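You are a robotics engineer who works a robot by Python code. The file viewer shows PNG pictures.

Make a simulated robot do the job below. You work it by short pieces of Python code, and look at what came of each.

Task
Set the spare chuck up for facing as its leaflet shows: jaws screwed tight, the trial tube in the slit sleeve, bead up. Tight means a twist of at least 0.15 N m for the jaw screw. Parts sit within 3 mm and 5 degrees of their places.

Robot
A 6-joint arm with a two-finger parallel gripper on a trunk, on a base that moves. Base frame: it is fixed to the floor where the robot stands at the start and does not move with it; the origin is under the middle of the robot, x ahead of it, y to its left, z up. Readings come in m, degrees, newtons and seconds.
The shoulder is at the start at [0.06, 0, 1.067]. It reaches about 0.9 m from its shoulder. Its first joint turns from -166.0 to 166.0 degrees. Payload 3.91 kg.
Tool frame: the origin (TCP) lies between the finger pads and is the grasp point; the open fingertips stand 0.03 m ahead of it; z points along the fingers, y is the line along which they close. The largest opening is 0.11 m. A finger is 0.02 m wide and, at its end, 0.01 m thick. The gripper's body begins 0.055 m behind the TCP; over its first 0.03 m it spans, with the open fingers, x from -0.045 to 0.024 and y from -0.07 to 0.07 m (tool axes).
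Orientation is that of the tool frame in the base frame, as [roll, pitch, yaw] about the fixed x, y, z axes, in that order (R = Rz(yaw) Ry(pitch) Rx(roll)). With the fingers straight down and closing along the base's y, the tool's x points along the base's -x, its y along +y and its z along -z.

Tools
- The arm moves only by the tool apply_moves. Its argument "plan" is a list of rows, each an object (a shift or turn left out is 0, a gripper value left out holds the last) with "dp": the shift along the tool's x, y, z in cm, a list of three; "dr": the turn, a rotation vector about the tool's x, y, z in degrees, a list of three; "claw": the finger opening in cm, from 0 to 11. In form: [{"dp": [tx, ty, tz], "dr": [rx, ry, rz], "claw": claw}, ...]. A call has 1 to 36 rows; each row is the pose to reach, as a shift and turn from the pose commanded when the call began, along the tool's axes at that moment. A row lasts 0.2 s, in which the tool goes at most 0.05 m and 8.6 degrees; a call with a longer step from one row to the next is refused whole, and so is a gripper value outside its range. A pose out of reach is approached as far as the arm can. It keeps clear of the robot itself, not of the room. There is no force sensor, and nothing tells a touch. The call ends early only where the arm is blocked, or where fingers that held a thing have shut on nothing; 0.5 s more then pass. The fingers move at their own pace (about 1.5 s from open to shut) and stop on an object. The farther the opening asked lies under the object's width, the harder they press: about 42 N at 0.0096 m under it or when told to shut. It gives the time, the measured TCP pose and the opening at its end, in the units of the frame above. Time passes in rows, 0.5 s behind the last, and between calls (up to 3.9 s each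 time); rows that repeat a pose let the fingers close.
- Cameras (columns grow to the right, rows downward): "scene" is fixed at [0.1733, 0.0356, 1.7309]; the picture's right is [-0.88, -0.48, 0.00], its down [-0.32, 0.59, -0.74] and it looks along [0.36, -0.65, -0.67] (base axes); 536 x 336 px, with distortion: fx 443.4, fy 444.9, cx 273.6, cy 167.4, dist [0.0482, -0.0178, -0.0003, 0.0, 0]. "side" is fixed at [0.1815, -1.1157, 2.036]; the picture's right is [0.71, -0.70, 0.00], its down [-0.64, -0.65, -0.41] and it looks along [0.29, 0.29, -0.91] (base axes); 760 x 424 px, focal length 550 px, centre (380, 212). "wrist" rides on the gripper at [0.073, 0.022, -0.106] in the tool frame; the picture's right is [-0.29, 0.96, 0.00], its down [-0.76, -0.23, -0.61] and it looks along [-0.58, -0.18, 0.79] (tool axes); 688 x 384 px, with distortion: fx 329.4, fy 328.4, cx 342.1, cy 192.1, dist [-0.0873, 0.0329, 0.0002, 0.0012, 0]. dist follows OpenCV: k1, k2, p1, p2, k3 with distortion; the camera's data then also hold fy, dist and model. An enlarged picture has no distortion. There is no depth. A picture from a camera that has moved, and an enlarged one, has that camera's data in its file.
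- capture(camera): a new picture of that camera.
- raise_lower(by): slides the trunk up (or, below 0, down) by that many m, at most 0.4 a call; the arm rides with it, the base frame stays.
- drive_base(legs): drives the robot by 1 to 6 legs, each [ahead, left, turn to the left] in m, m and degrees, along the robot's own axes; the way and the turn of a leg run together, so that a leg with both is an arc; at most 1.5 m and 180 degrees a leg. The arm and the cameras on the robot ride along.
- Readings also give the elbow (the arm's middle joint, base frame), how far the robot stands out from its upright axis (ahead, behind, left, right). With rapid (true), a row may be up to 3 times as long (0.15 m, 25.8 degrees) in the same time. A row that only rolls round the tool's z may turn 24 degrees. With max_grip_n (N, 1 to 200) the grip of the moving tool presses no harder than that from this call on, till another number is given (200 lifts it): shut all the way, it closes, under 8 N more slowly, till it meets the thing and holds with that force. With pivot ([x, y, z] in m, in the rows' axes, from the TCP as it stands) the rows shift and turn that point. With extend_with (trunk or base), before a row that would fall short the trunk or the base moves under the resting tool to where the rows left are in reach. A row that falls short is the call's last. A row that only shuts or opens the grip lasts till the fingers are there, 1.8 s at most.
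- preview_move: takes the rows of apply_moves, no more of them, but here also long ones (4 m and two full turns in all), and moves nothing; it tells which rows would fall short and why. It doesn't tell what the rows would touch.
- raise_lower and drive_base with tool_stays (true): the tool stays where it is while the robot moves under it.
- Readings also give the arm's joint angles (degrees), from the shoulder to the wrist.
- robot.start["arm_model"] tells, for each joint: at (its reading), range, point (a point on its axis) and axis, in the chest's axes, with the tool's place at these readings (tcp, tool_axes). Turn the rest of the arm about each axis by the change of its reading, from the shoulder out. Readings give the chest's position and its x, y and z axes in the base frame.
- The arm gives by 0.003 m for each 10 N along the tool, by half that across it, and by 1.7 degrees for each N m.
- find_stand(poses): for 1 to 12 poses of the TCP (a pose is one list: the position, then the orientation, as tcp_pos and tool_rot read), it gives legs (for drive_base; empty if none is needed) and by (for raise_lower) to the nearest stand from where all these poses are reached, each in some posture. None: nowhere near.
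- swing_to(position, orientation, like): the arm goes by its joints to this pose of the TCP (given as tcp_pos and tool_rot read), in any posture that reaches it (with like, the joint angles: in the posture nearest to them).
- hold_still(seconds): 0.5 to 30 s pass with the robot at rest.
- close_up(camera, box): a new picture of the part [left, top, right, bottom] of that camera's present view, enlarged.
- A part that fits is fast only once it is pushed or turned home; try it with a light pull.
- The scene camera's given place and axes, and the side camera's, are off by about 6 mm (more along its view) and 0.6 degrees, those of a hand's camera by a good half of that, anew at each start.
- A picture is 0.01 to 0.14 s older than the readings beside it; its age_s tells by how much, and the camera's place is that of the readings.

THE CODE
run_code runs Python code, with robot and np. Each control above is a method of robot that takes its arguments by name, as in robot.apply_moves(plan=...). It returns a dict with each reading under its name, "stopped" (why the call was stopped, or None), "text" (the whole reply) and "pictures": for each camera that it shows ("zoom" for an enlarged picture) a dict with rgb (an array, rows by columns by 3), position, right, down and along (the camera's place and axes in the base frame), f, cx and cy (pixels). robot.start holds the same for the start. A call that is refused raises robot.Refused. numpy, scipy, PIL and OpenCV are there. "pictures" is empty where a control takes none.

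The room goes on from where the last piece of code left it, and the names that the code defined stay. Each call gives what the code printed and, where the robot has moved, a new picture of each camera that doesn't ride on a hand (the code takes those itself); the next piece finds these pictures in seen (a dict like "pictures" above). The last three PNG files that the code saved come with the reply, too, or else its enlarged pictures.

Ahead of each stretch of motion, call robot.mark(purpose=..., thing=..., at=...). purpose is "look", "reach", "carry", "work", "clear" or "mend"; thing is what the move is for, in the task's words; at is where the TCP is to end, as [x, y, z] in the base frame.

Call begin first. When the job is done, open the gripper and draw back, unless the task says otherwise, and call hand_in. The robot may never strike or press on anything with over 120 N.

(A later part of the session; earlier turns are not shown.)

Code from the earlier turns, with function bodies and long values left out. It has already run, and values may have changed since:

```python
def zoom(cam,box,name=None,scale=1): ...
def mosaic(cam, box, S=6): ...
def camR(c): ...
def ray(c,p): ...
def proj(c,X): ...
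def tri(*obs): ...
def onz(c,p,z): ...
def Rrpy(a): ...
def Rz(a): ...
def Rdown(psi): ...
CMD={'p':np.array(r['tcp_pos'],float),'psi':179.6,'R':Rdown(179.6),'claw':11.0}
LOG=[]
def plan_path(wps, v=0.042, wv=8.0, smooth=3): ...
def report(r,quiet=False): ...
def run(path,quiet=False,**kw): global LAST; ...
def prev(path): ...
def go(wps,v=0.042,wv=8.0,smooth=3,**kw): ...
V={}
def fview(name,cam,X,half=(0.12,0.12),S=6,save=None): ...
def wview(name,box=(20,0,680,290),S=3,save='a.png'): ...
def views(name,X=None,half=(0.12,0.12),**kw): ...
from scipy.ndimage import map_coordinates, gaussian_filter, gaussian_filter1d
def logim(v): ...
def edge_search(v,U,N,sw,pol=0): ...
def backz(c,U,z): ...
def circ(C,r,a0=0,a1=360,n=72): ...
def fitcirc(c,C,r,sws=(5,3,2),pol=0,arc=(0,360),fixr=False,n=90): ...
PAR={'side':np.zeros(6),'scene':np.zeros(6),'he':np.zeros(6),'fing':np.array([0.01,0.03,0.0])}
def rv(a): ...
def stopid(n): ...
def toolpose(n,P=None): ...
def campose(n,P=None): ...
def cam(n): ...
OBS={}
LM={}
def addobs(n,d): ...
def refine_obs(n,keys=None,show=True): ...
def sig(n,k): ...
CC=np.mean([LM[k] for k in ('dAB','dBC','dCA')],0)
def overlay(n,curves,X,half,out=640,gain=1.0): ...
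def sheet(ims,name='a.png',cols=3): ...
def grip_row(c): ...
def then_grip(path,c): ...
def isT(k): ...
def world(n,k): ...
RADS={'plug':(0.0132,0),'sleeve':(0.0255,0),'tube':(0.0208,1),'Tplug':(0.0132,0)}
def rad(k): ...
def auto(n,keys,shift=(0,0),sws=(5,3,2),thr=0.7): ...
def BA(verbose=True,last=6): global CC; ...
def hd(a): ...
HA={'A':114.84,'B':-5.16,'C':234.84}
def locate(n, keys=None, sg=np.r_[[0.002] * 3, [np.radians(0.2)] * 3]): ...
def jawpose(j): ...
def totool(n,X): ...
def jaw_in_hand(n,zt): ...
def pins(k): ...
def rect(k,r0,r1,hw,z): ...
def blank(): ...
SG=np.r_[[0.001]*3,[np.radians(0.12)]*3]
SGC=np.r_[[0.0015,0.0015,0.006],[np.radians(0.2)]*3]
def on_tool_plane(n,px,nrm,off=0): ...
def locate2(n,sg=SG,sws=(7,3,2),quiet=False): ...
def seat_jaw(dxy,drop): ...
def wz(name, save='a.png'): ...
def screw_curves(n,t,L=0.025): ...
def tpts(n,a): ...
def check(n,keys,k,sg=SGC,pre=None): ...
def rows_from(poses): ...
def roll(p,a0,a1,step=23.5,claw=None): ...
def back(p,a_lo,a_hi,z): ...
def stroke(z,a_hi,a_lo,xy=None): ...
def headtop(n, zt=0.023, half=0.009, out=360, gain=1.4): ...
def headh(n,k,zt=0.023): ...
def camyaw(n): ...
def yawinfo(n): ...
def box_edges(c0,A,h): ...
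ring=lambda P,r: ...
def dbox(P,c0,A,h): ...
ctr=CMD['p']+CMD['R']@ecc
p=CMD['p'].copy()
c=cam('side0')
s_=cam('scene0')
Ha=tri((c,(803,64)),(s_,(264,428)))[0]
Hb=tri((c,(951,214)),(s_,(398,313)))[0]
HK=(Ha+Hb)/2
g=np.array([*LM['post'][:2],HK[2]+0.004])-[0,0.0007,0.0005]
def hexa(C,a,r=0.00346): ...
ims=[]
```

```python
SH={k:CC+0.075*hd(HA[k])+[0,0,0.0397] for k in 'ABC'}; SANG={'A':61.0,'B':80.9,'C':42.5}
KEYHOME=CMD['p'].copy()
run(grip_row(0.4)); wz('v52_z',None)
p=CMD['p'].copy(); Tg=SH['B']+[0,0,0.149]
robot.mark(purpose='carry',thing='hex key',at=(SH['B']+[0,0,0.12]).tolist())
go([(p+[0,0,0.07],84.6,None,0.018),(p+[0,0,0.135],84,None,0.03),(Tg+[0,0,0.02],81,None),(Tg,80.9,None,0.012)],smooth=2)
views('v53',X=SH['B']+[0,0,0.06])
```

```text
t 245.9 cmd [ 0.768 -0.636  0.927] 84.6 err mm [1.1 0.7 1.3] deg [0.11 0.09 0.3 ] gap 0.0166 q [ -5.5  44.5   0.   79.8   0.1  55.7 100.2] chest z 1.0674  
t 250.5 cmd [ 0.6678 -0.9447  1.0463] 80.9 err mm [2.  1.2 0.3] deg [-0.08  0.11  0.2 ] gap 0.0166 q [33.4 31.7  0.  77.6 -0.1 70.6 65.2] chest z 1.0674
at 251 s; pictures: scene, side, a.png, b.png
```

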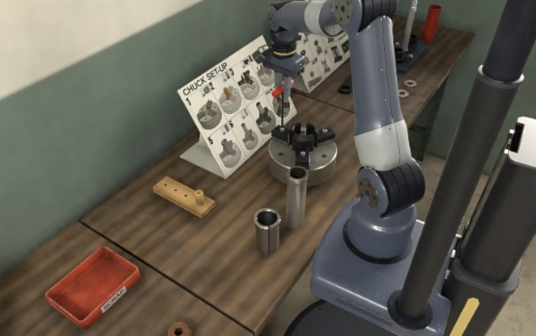

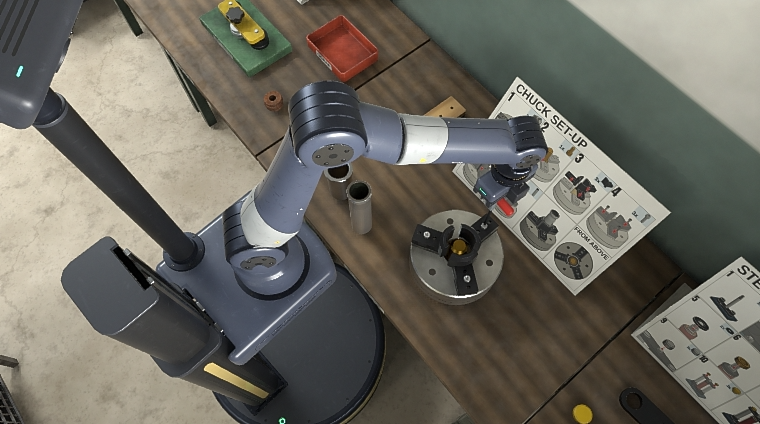

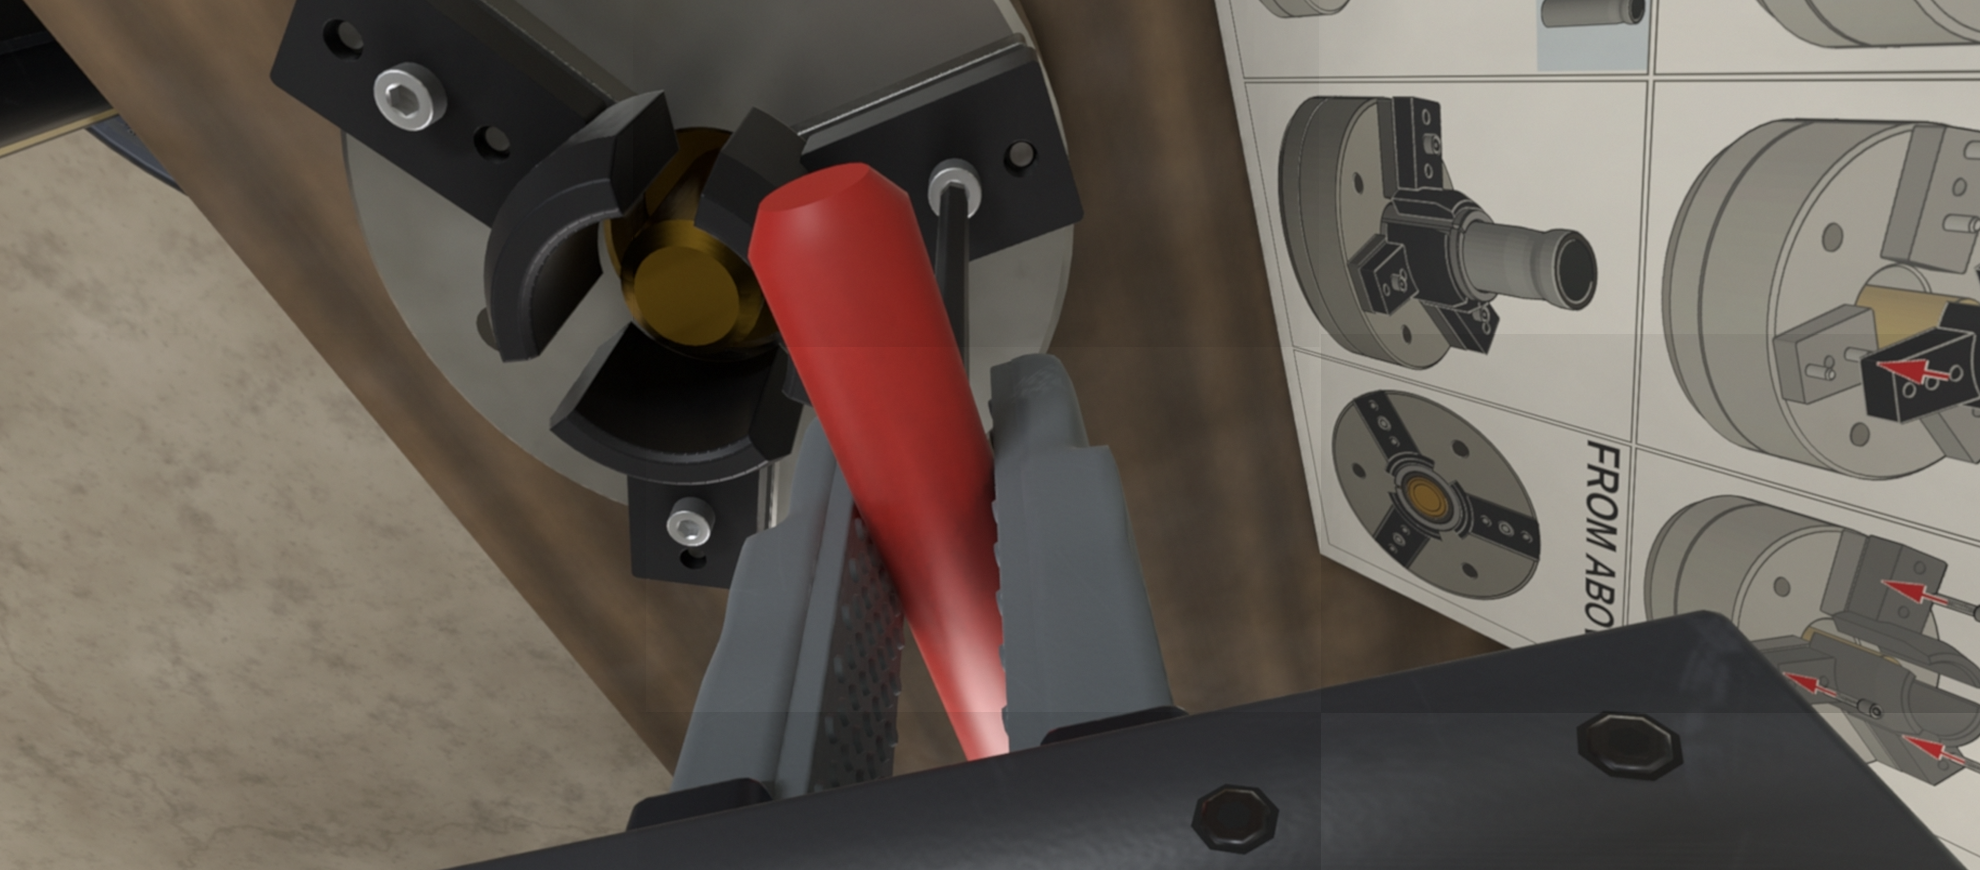

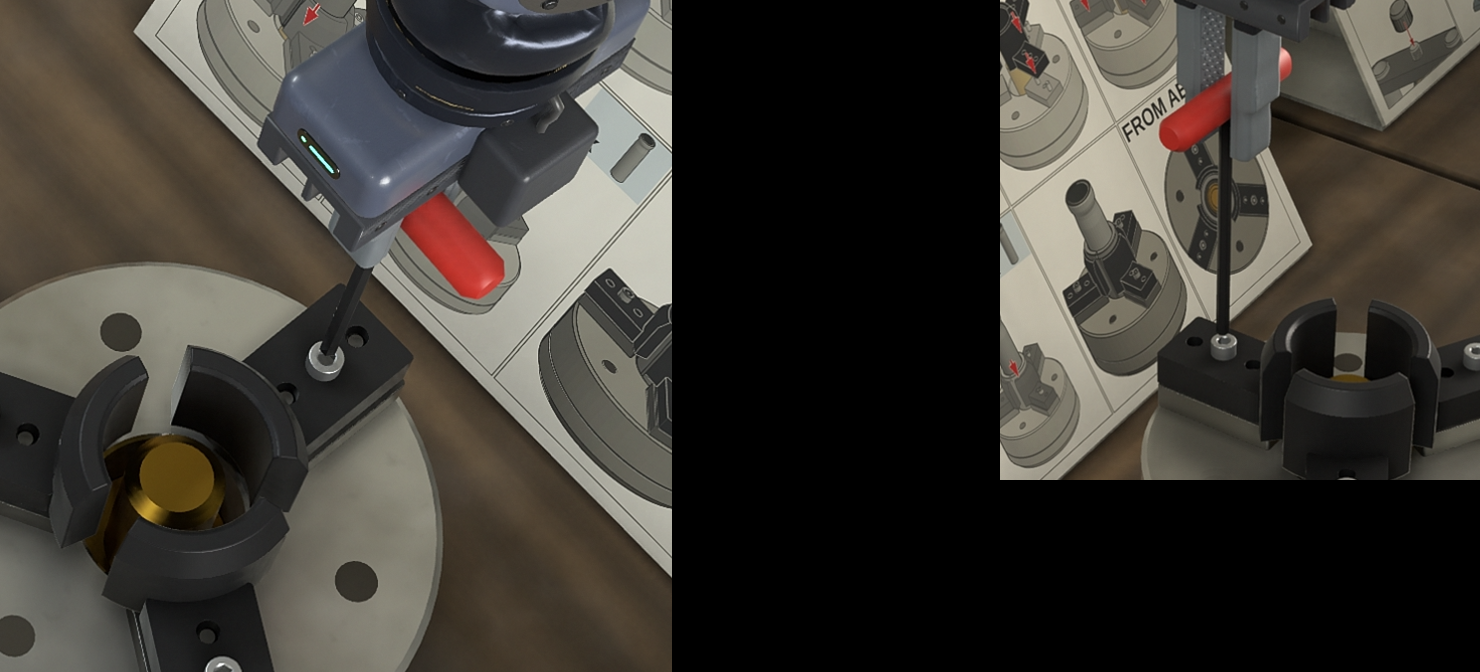

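```python
def wk(name):
    z=dict(zoom('wrist',[281,32,395,96])); z['cam']='wrist'; z['cp']=CMD['p'].copy(); z['cR']=CMD['R'].copy(); z['log']=LOG[-1]; V[name]=z
wk('v53_k')
auto('v53',['SA','SB','SC','JAo','JBo'],sws=(6,3,2),thr=0.55); locate('v53',sg=SG)
print('head in tool',totool('v53',SH['B'])*1000)
TK=np.array([0.0007,0.0003,0.1425])
def keyshow(n,k,name='a.png'):
    p,R=toolpose(n); P=p+R@TK
    cs=[hexa(P,V[n]['log']['psi']),circ(SH[k]-[0,0,0.0004],0.0065,n=30),hexa(P-0.008*R[:,2],V[n]['log']['psi'])]
    sheet([overlay(n+s,c_,SH[k]+[0,0,0.003],0.012,gain=1.7,out=560) for c_ in (cs,[]) for s in ('_k','_side','_scene')],name)
keyshow('v53','B')
```

```text
v53 SA:([-1.9, -3.9], 6.6, 1.0); SB:([-0.4, -1.6], 6.62, 0.89); SC:([-1.8, -3.3], 6.65, 1.0); JAo:([-1.1, -4.9], 4.25, 0.64); JBo:([0.3, -2.4], 4.32, 0.72)
v53 hand - cmd: mm [ 0.31 -0.06 -0.08] deg [-0.17  0.18  0.18] res 2.1 5
head in tool [  0.5157   0.0728 148.918 ]
at 251 s; pictures: a.png
```

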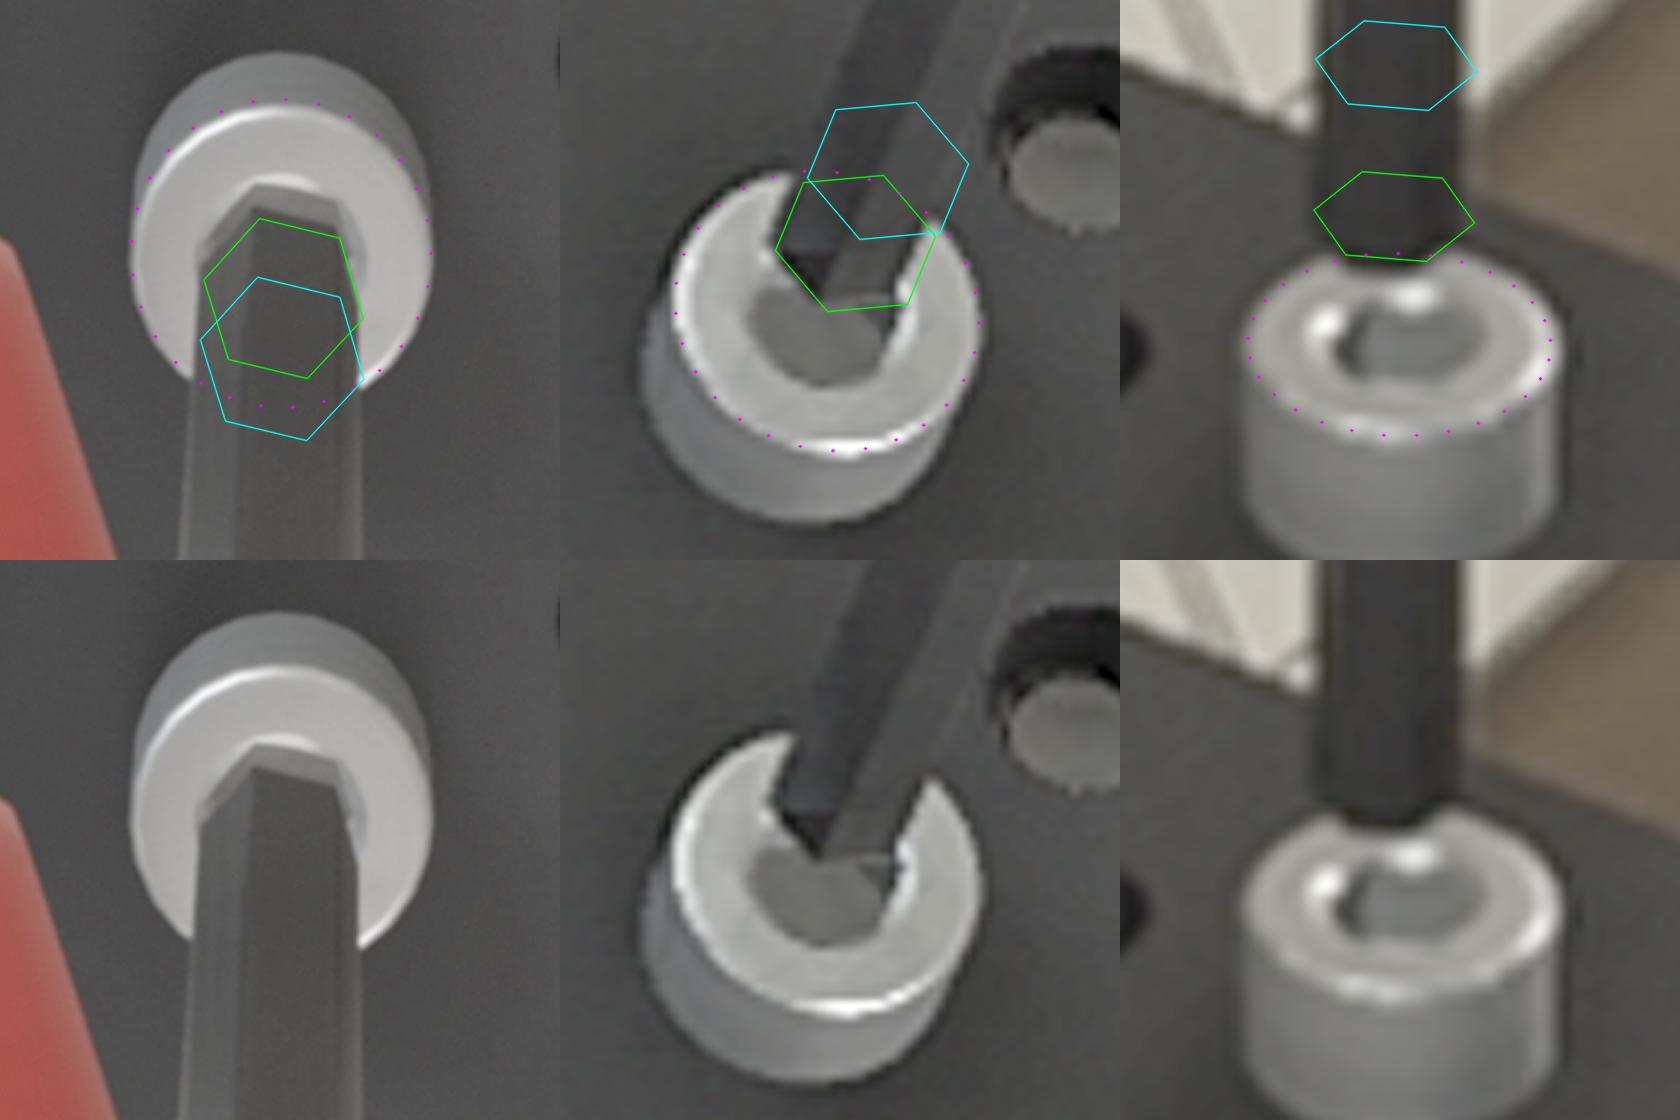

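```python
TK=np.array([0.0012,0.0001,0.1426])
def kcheck(n,k,keys=('SA','SB','SC','JAo','JBo','JCo'),sg=SG,pre=None):
    wview(n,box=(60,0,640,240),save=None); wk(n+'_k')
    for cm in ('side','scene'): fview(n+'_'+cm,cm,SH[k],half=(0.04,0.04))
    PAR['pose:'+n]=np.zeros(6) if pre is None else np.array(pre,float)
    auto(n,keys,sws=(8,3,2),thr=0.62); locate(n,sg=sg)
    print('head - tip, tool axes',(totool(n,SH[k])-TK)*1000); keyshow(n,k); yawinfo(n)
go([(CMD['p']+CMD['R']@[-0.0007,0,0.0048],80.9,None,0.003)],smooth=1)
kcheck('v54','B')
```

```text
t 251.6 cmd [ 0.6677 -0.9454  1.0415] 80.9 err mm [0.8 1.4 2. ] deg [-0.08  0.11  0.2 ] gap 0.0166 q [33.5 32.   0.  78.1 -0.1 69.9 65. ] chest z 1.0674  
v54 SA:([0.2, -6.2], 6.59, 1.0); SB:([2.2, -3.6], 6.63, 0.88); SC:([0.1, -4.6], 6.67, 1.0); JAo:([0.7, -7.4], 4.19, 0.64); JBo:([2.9, -4.5], 4.31, 0.8); JCo:([-0.1, -3.9], 4.09, 0.76)
v54 hand - cmd: mm [-0.54 -0.32 -0.08] deg [-0.13  0.15  0.19] res 2.2 6
head - tip, tool axes [0.2839 0.7038 1.5145]
v54 yaw lag 0.26 0.2 0.23
at 252 s; pictures: scene, side, a.png
```

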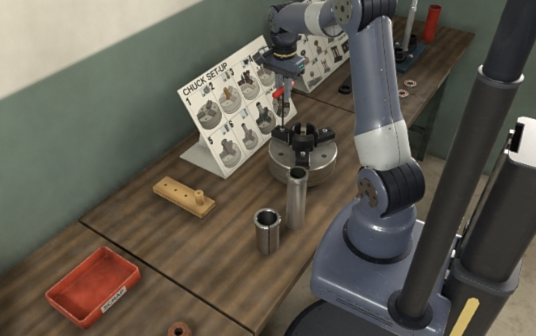

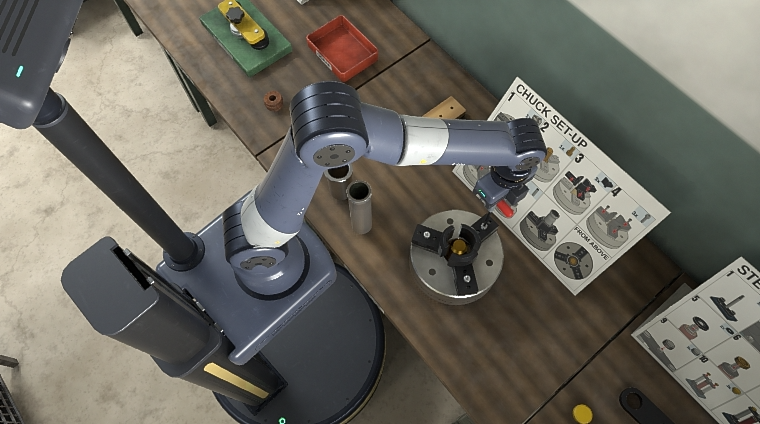

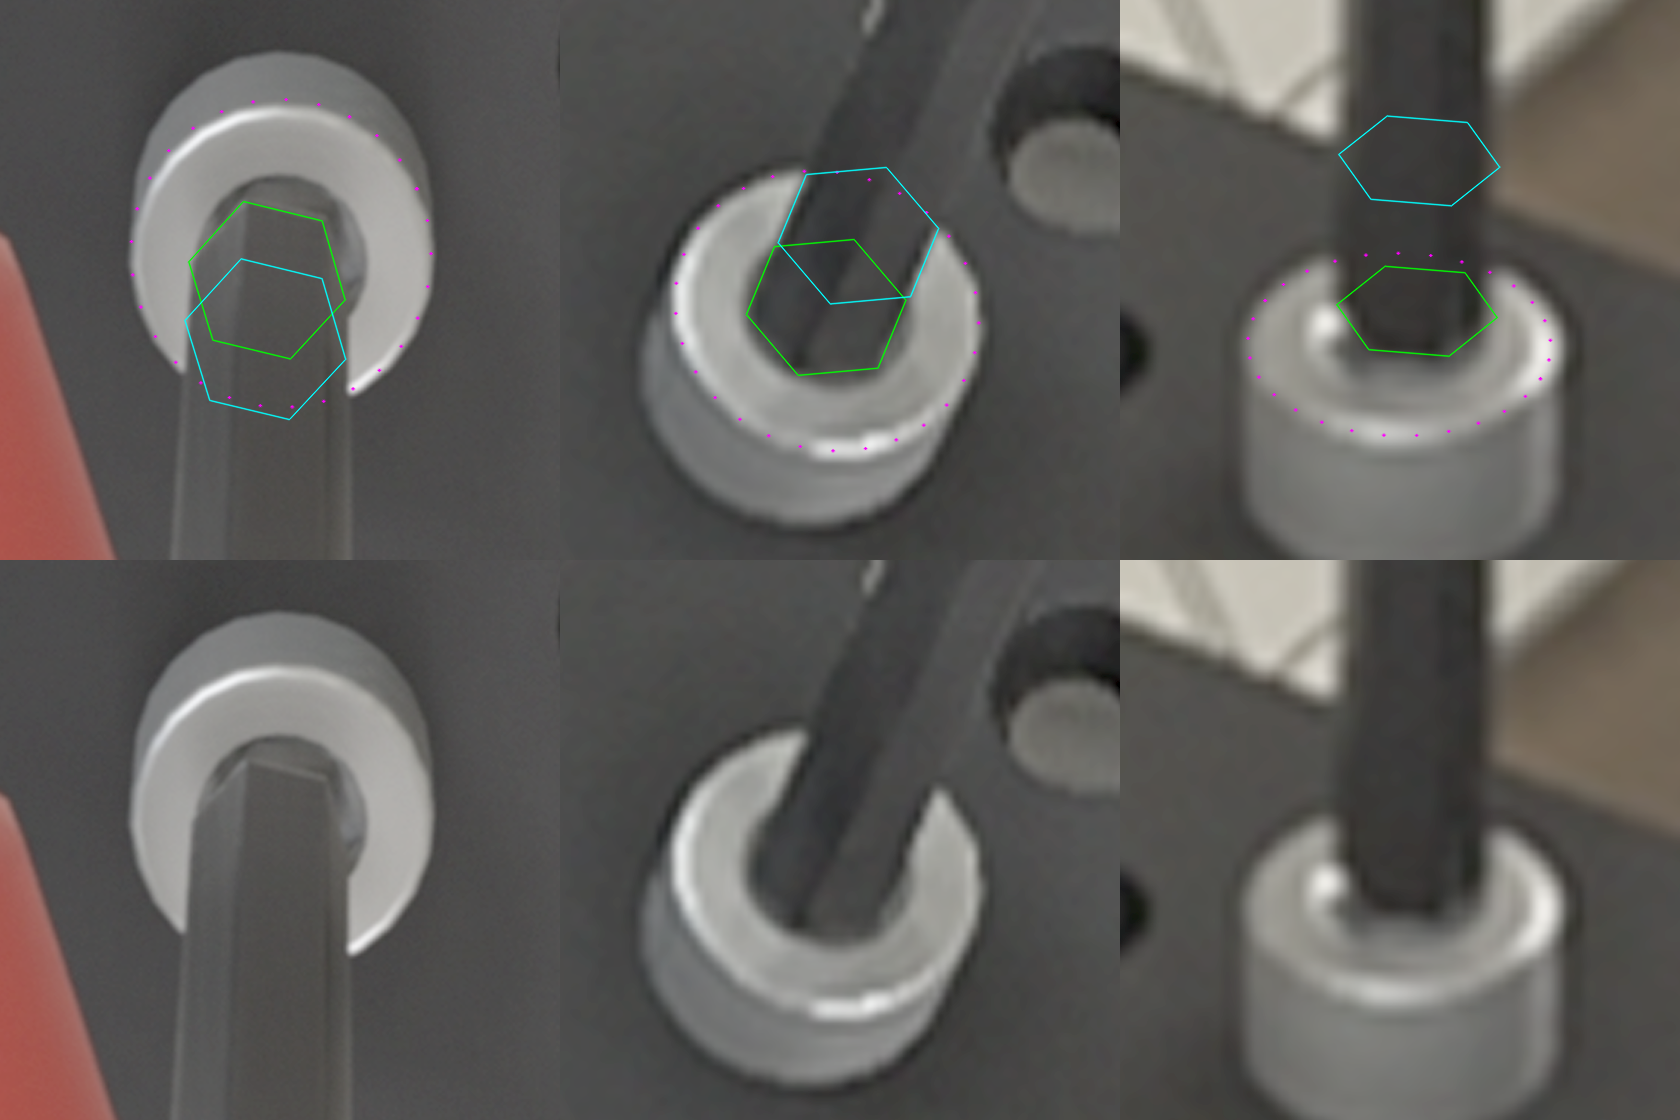

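```python
TK=np.array([0.0012,0.00025,0.1426])
p0=CMD['p']+CMD['R']@[0.0001,0.0003,0]
go([(p0-[0,0,0.0008],80.9,None,0.001),(p0-[0,0,0.006],80.9,None,0.0018)],smooth=1)
kcheck('v55','B',sg=SGC)
```

```text
t 252.9 cmd [ 0.668  -0.9454  1.0355] 80.9 err mm [2.3 0.3 1.5] deg [-0.28  0.15  0.2 ] gap 0.0166 q [33.4 32.4  0.  78.4 -0.3 69.1 65.3] chest z 1.0674  
v55 SA:([0.1, -6.3], 6.57, 1.0); SB:([0.7, -3.9], 6.6, 0.9); SC:([-0.3, -6.3], 6.63, 1.0); JAo:([0.7, -7.6], 4.22, 0.7); JBo:([1.1, -5.1], 4.22, 0.71); JCo:([-0.8, -5.4], 3.98, 0.72)
v55 hand - cmd: mm [-0.09 -0.05  0.71] deg [-0.25  0.17  0.21] res 3.3 6
head - tip, tool axes [ 0.1364 -0.1489 -3.698 ]
v55 yaw lag 0.21 0.2 0.11
at 253 s; pictures: scene, side, a.png
```

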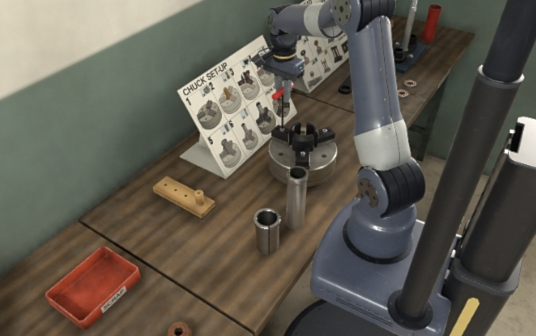

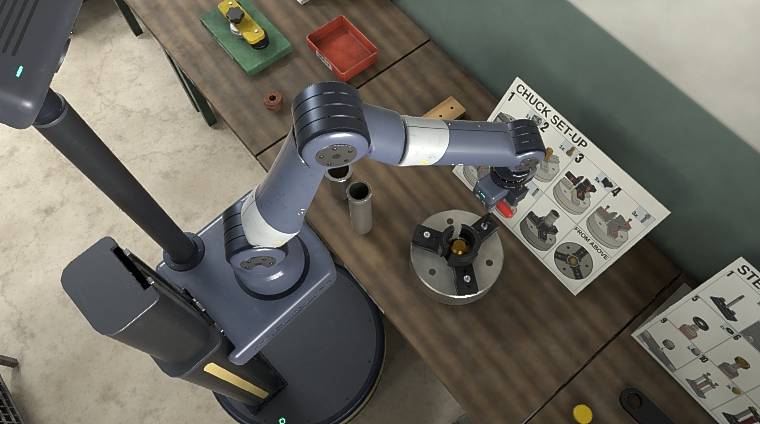

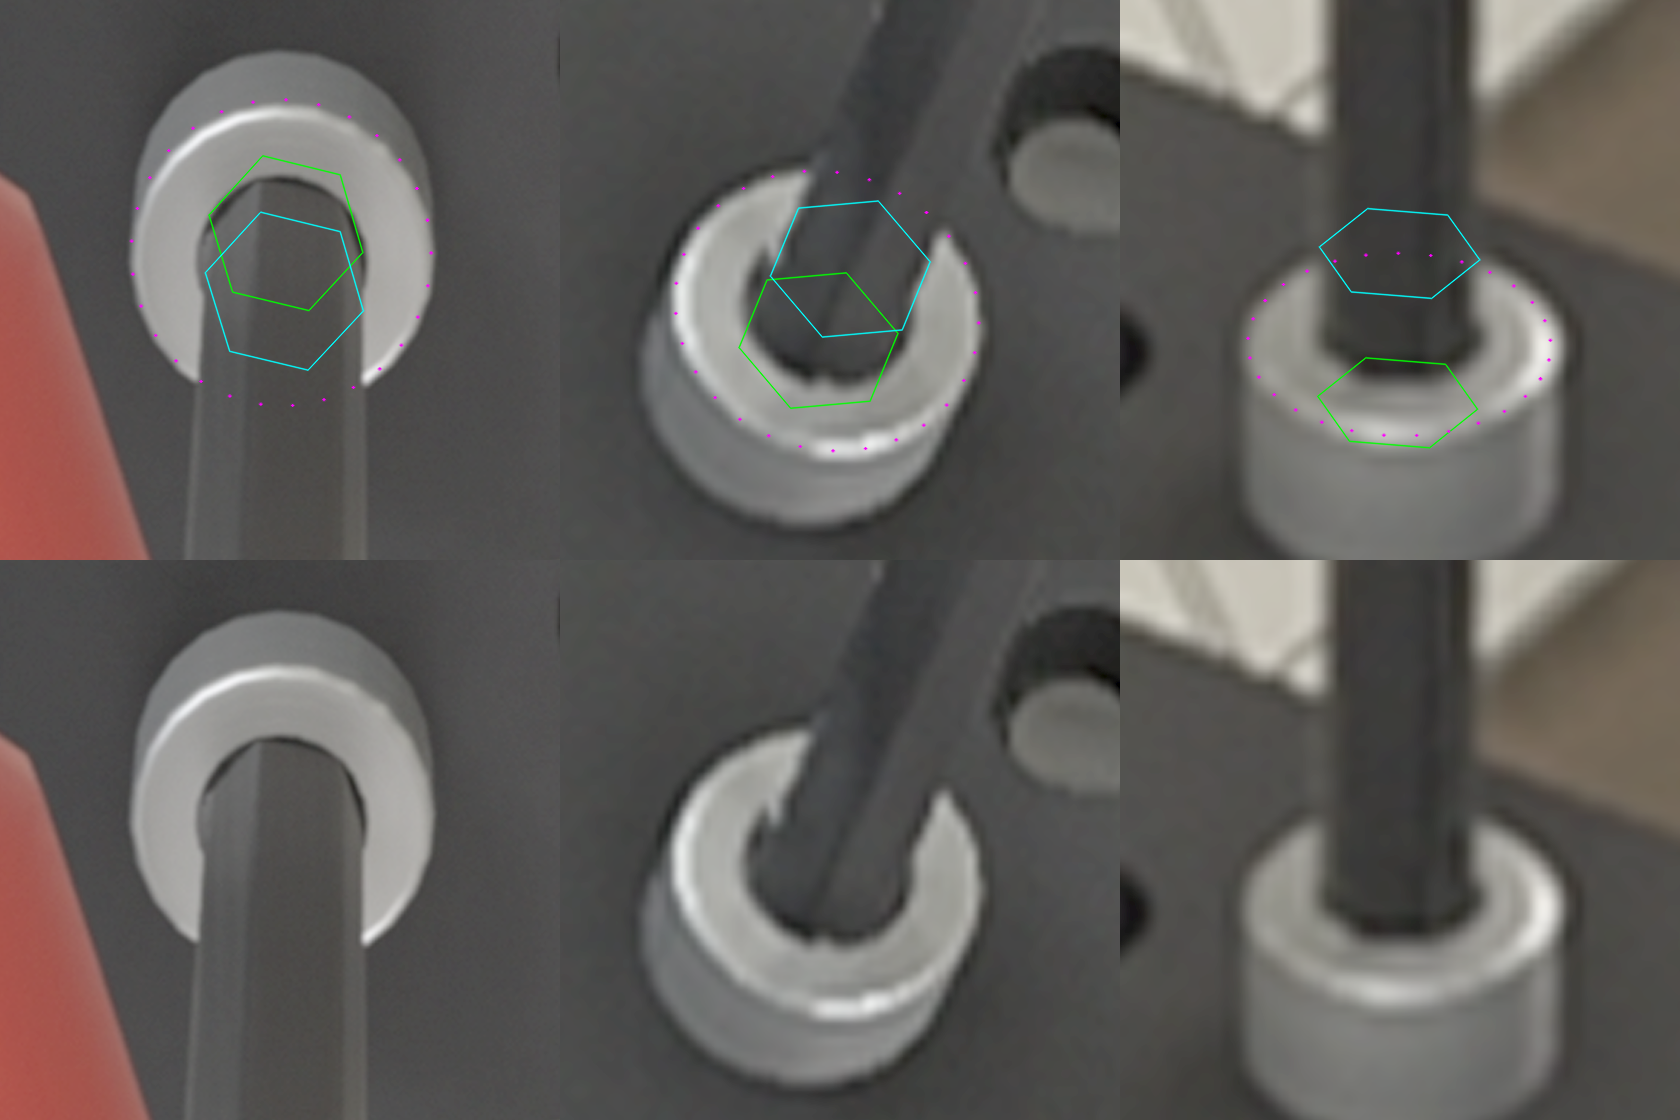

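```python
def handle_angle(n):
    c=cam(n); im=c['rgb'].astype(float); red=(im[...,0]-im[...,1])/(im[...,0]+im[...,1]+10); p,R=toolpose(n)
    ys=np.linspace(-0.02,0.02,801); out=[]
    for x in np.linspace(0.016,0.036,21):
        U=proj(c,p+np.c_[np.full(len(ys),x),ys,np.full(len(ys),0.0035)]@R.T); pr=map_coordinates(red,[U[:,1],U[:,0]],order=1); i=np.where(pr>0.25)[0]
        out.append((x,(ys[i[0]]+ys[i[-1]])/2))
    a=np.polyfit(*np.array(out).T,1); return round(float(np.degrees(a[0])),2),round(float(np.polyval(a,0.026)*1000),2)
print([handle_angle(n) for n in ('v51','v53','v54','v55')])
def kturn(da,dz=0,step=2.0):
    e=np.array([TK[0],TK[1],0]); c0=CMD['p']+CMD['R']@e; a0=CMD['psi']; n=int(np.ceil(abs(da)/step))
    return [(c0-Rdown(a0+da*s)@e-[0,0,dz*s],a0+da*s,None) for s in np.arange(1,n+1)/n]
robot.mark(purpose='work',thing='far jaw screw',at=CMD['p'].tolist())
run(kturn(-7,0.0005)); kcheck('v56','B',sg=SGC); print(handle_angle('v56'))
```

```text
[(0.62, 0.18), (-0.09, 0.02), (-0.15, -0.0), (0.19, 0.01)]
t 254.3 cmd [ 0.6678 -0.9453  1.035 ] 73.9 err mm [ 2.  -0.1  1.9] deg [-0.12 -0.07  0.7 ] gap 0.0166 q [33.5 32.3  0.  78.6  0.  68.9 71.6] chest z 1.0674  
v56 SA:([-2.5, -9.7], 6.59, 1.0); SB:([-0.8, -3.9], 6.59, 0.86); SC:([-4.8, -6.5], 6.63, 0.8); JAo:([-3.6, -5.7], 2.97, 0.59) REJ; JBo:([-0.1, -4.1], 4.29, 0.74); JCo:([-1.2, -4.7], 5.22, 0.4) REJ
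v56 hand - cmd: mm [ 0.04 -0.    0.74] deg [-0.3   0.12  0.59] res 2.4 4
head - tip, tool axes [ 0.0994 -0.4243 -4.1684]
v56 yaw lag 0.6 0.7 0.6
(-0.02, -0.1)
at 254 s; pictures: scene, side, a.png
```

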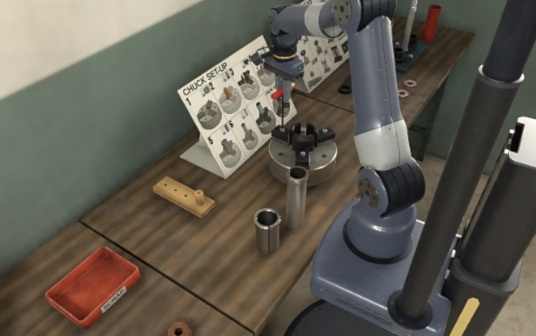

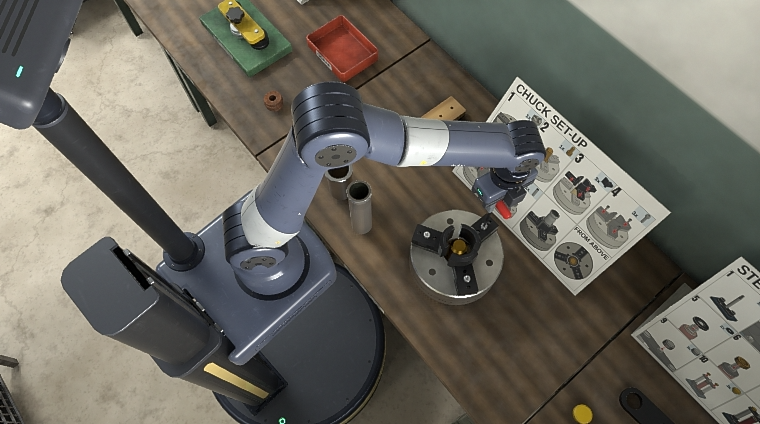

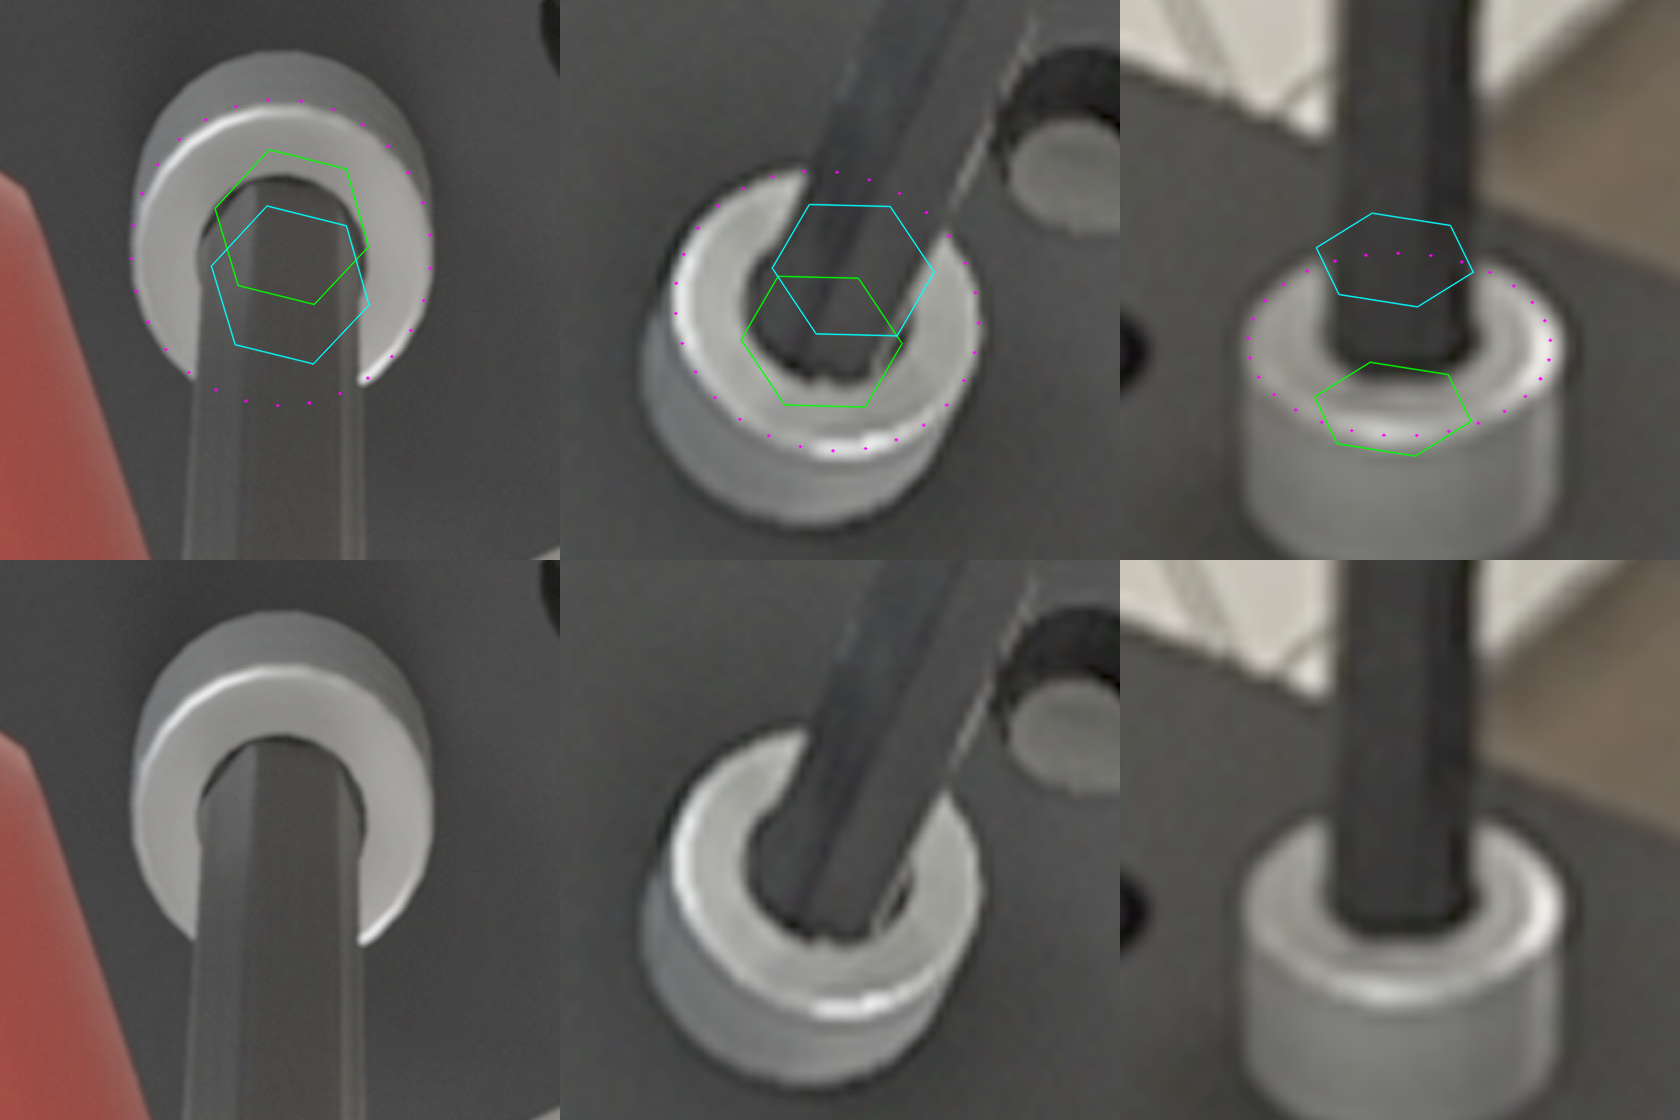

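```python
run(kturn(-4)); kcheck('v57','B',sg=np.r_[SGC[:5],0.03],pre=PAR['pose:v56']); print(handle_angle('v57'))
```

```text
t 255.1 cmd [ 0.6678 -0.9453  1.035 ] 69.9 err mm [2.3 0.2 1.9] deg [-0.22 -0.03  1.  ] gap 0.0166 q [33.4 32.4  0.  78.6 -0.2 68.9 75.4] chest z 1.0674  
v57 SA:([-2.4, -3.5], 6.62, 1.0); SB:([-0.9, 0.5], 6.61, 0.89); SC:([-4.2, -2.2], 6.6, 0.49) REJ; JAo:([-2.2, -4.6], 4.15, 0.69); JBo:([-0.2, 0.1], 4.3, 0.86); JCo:([-11.3, -2.5], 5.37, 0.28) REJ
v57 hand - cmd: mm [ 0.36 -0.88  0.03] deg [-0.04  0.24  0.92] res 1.6 4
head - tip, tool axes [ 0.3103 -0.5444 -4.8709]
v57 yaw lag 0.93 1.0 0.97
(-0.57, -0.32)
at 255 s; pictures: scene, side, a.png
```

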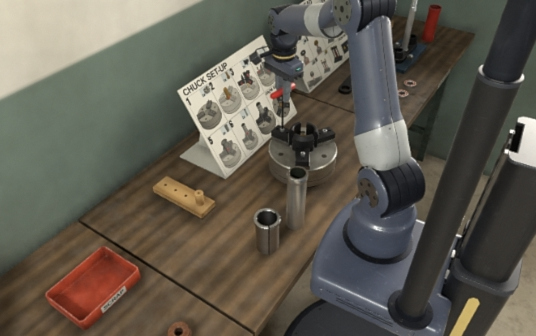

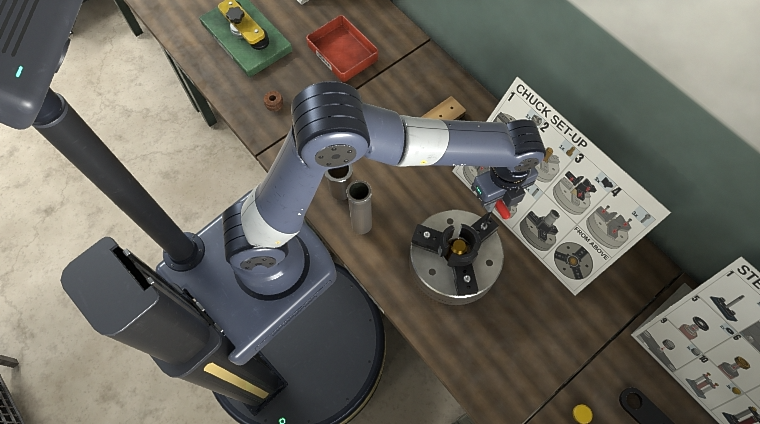

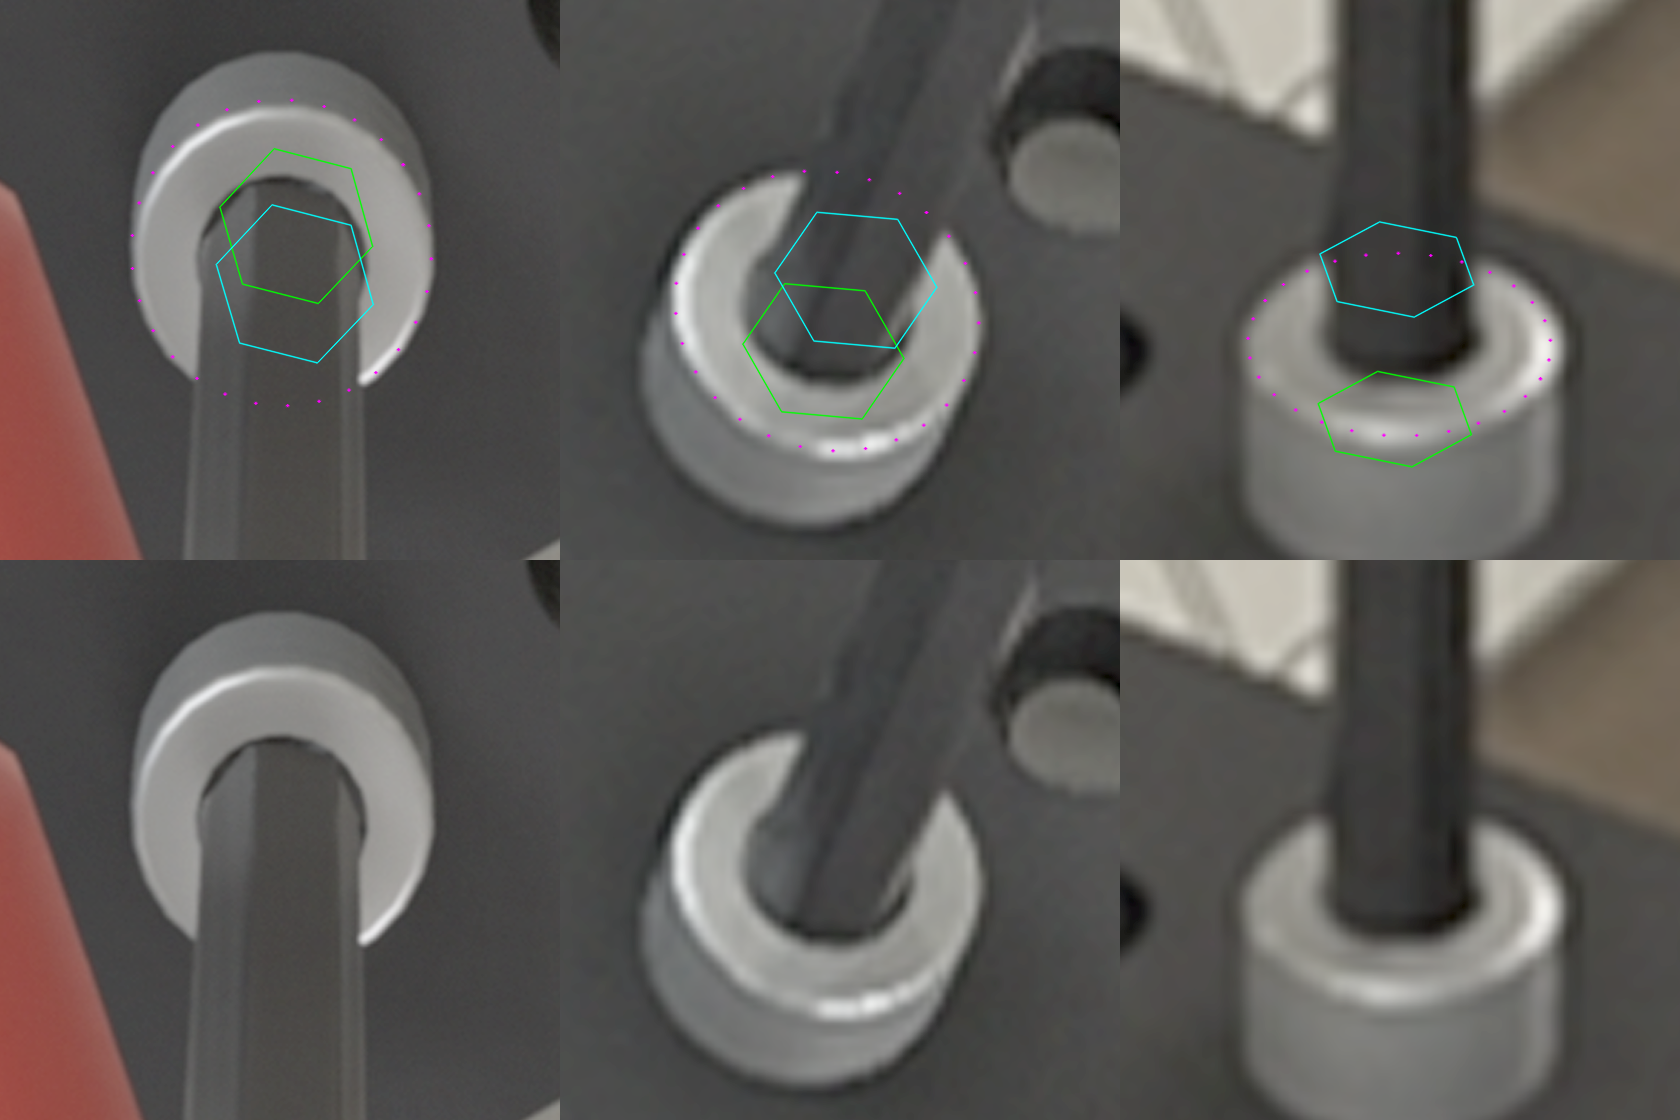

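```python
def keypose(k,psi,h): return SH[k]+[0,0,h]-Rdown(psi)@TK
def key_next(k,psi,via):
    un=kturn(2.2,step=2.2); save=dict(CMD); CMD.update(p=un[-1][0],psi=un[-1][1]); p,a=CMD['p'],CMD['psi']
    T=keypose(k,psi,0.0025); z=T[2]+0.016
    w_=[(p+[0,0,0.008],a,None,0.004),([*p[:2],z],a,None,0.012)]+[([*v[:2],z+0.004],a+(psi-a)*(i+1)/(len(via)+1),None,0.028) for i,v in enumerate(via)]+[([*T[:2],z],psi,None,0.022),(T+[0,0,0.004],psi,None,0.007),(T,psi,None,0.003)]
    pth=plan_path(w_,smooth=2); CMD.update(save); return un+pth
robot.mark(purpose='carry',thing='hex key',at=keypose('C',42.3,-0.004).tolist())
run(key_next('C',42.3,[CC+0.072*hd(-65)]))
kcheck('v58','C',keys=('SA','SB','SC','JAo','JBo','JCo','dBC','dCA')); print(handle_angle('v58'))
```

```text
t 258.7 cmd [ 0.5488 -0.9999  1.0424] 42.3 err mm [0.3 1.5 1.6] deg [0. 0. 0.] gap 0.0166 q [49.  24.6  0.  89.   0.1 66.4 88.2] chest z 1.0674  
v58 SA:none REJ; SB:none REJ; SC:([1.1, -3.9], 6.64, 0.89); JAo:none REJ; JBo:none REJ; JCo:([-2.0, -1.3], 3.44, 0.54) REJ; dBC:none REJ; dCA:([-0.0, -3.4], 7.92, 1.0)
v58 hand - cmd: mm [-1.   -0.11 -0.25] deg [-0.03  0.   -0.03] res 0.1 2
head - tip, tool axes [0.8748 0.5294 2.25  ]
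v58 yaw lag -0.0 0.0 0.06
(-0.11, -0.14)
at 259 s; pictures: scene, side, a.png
```

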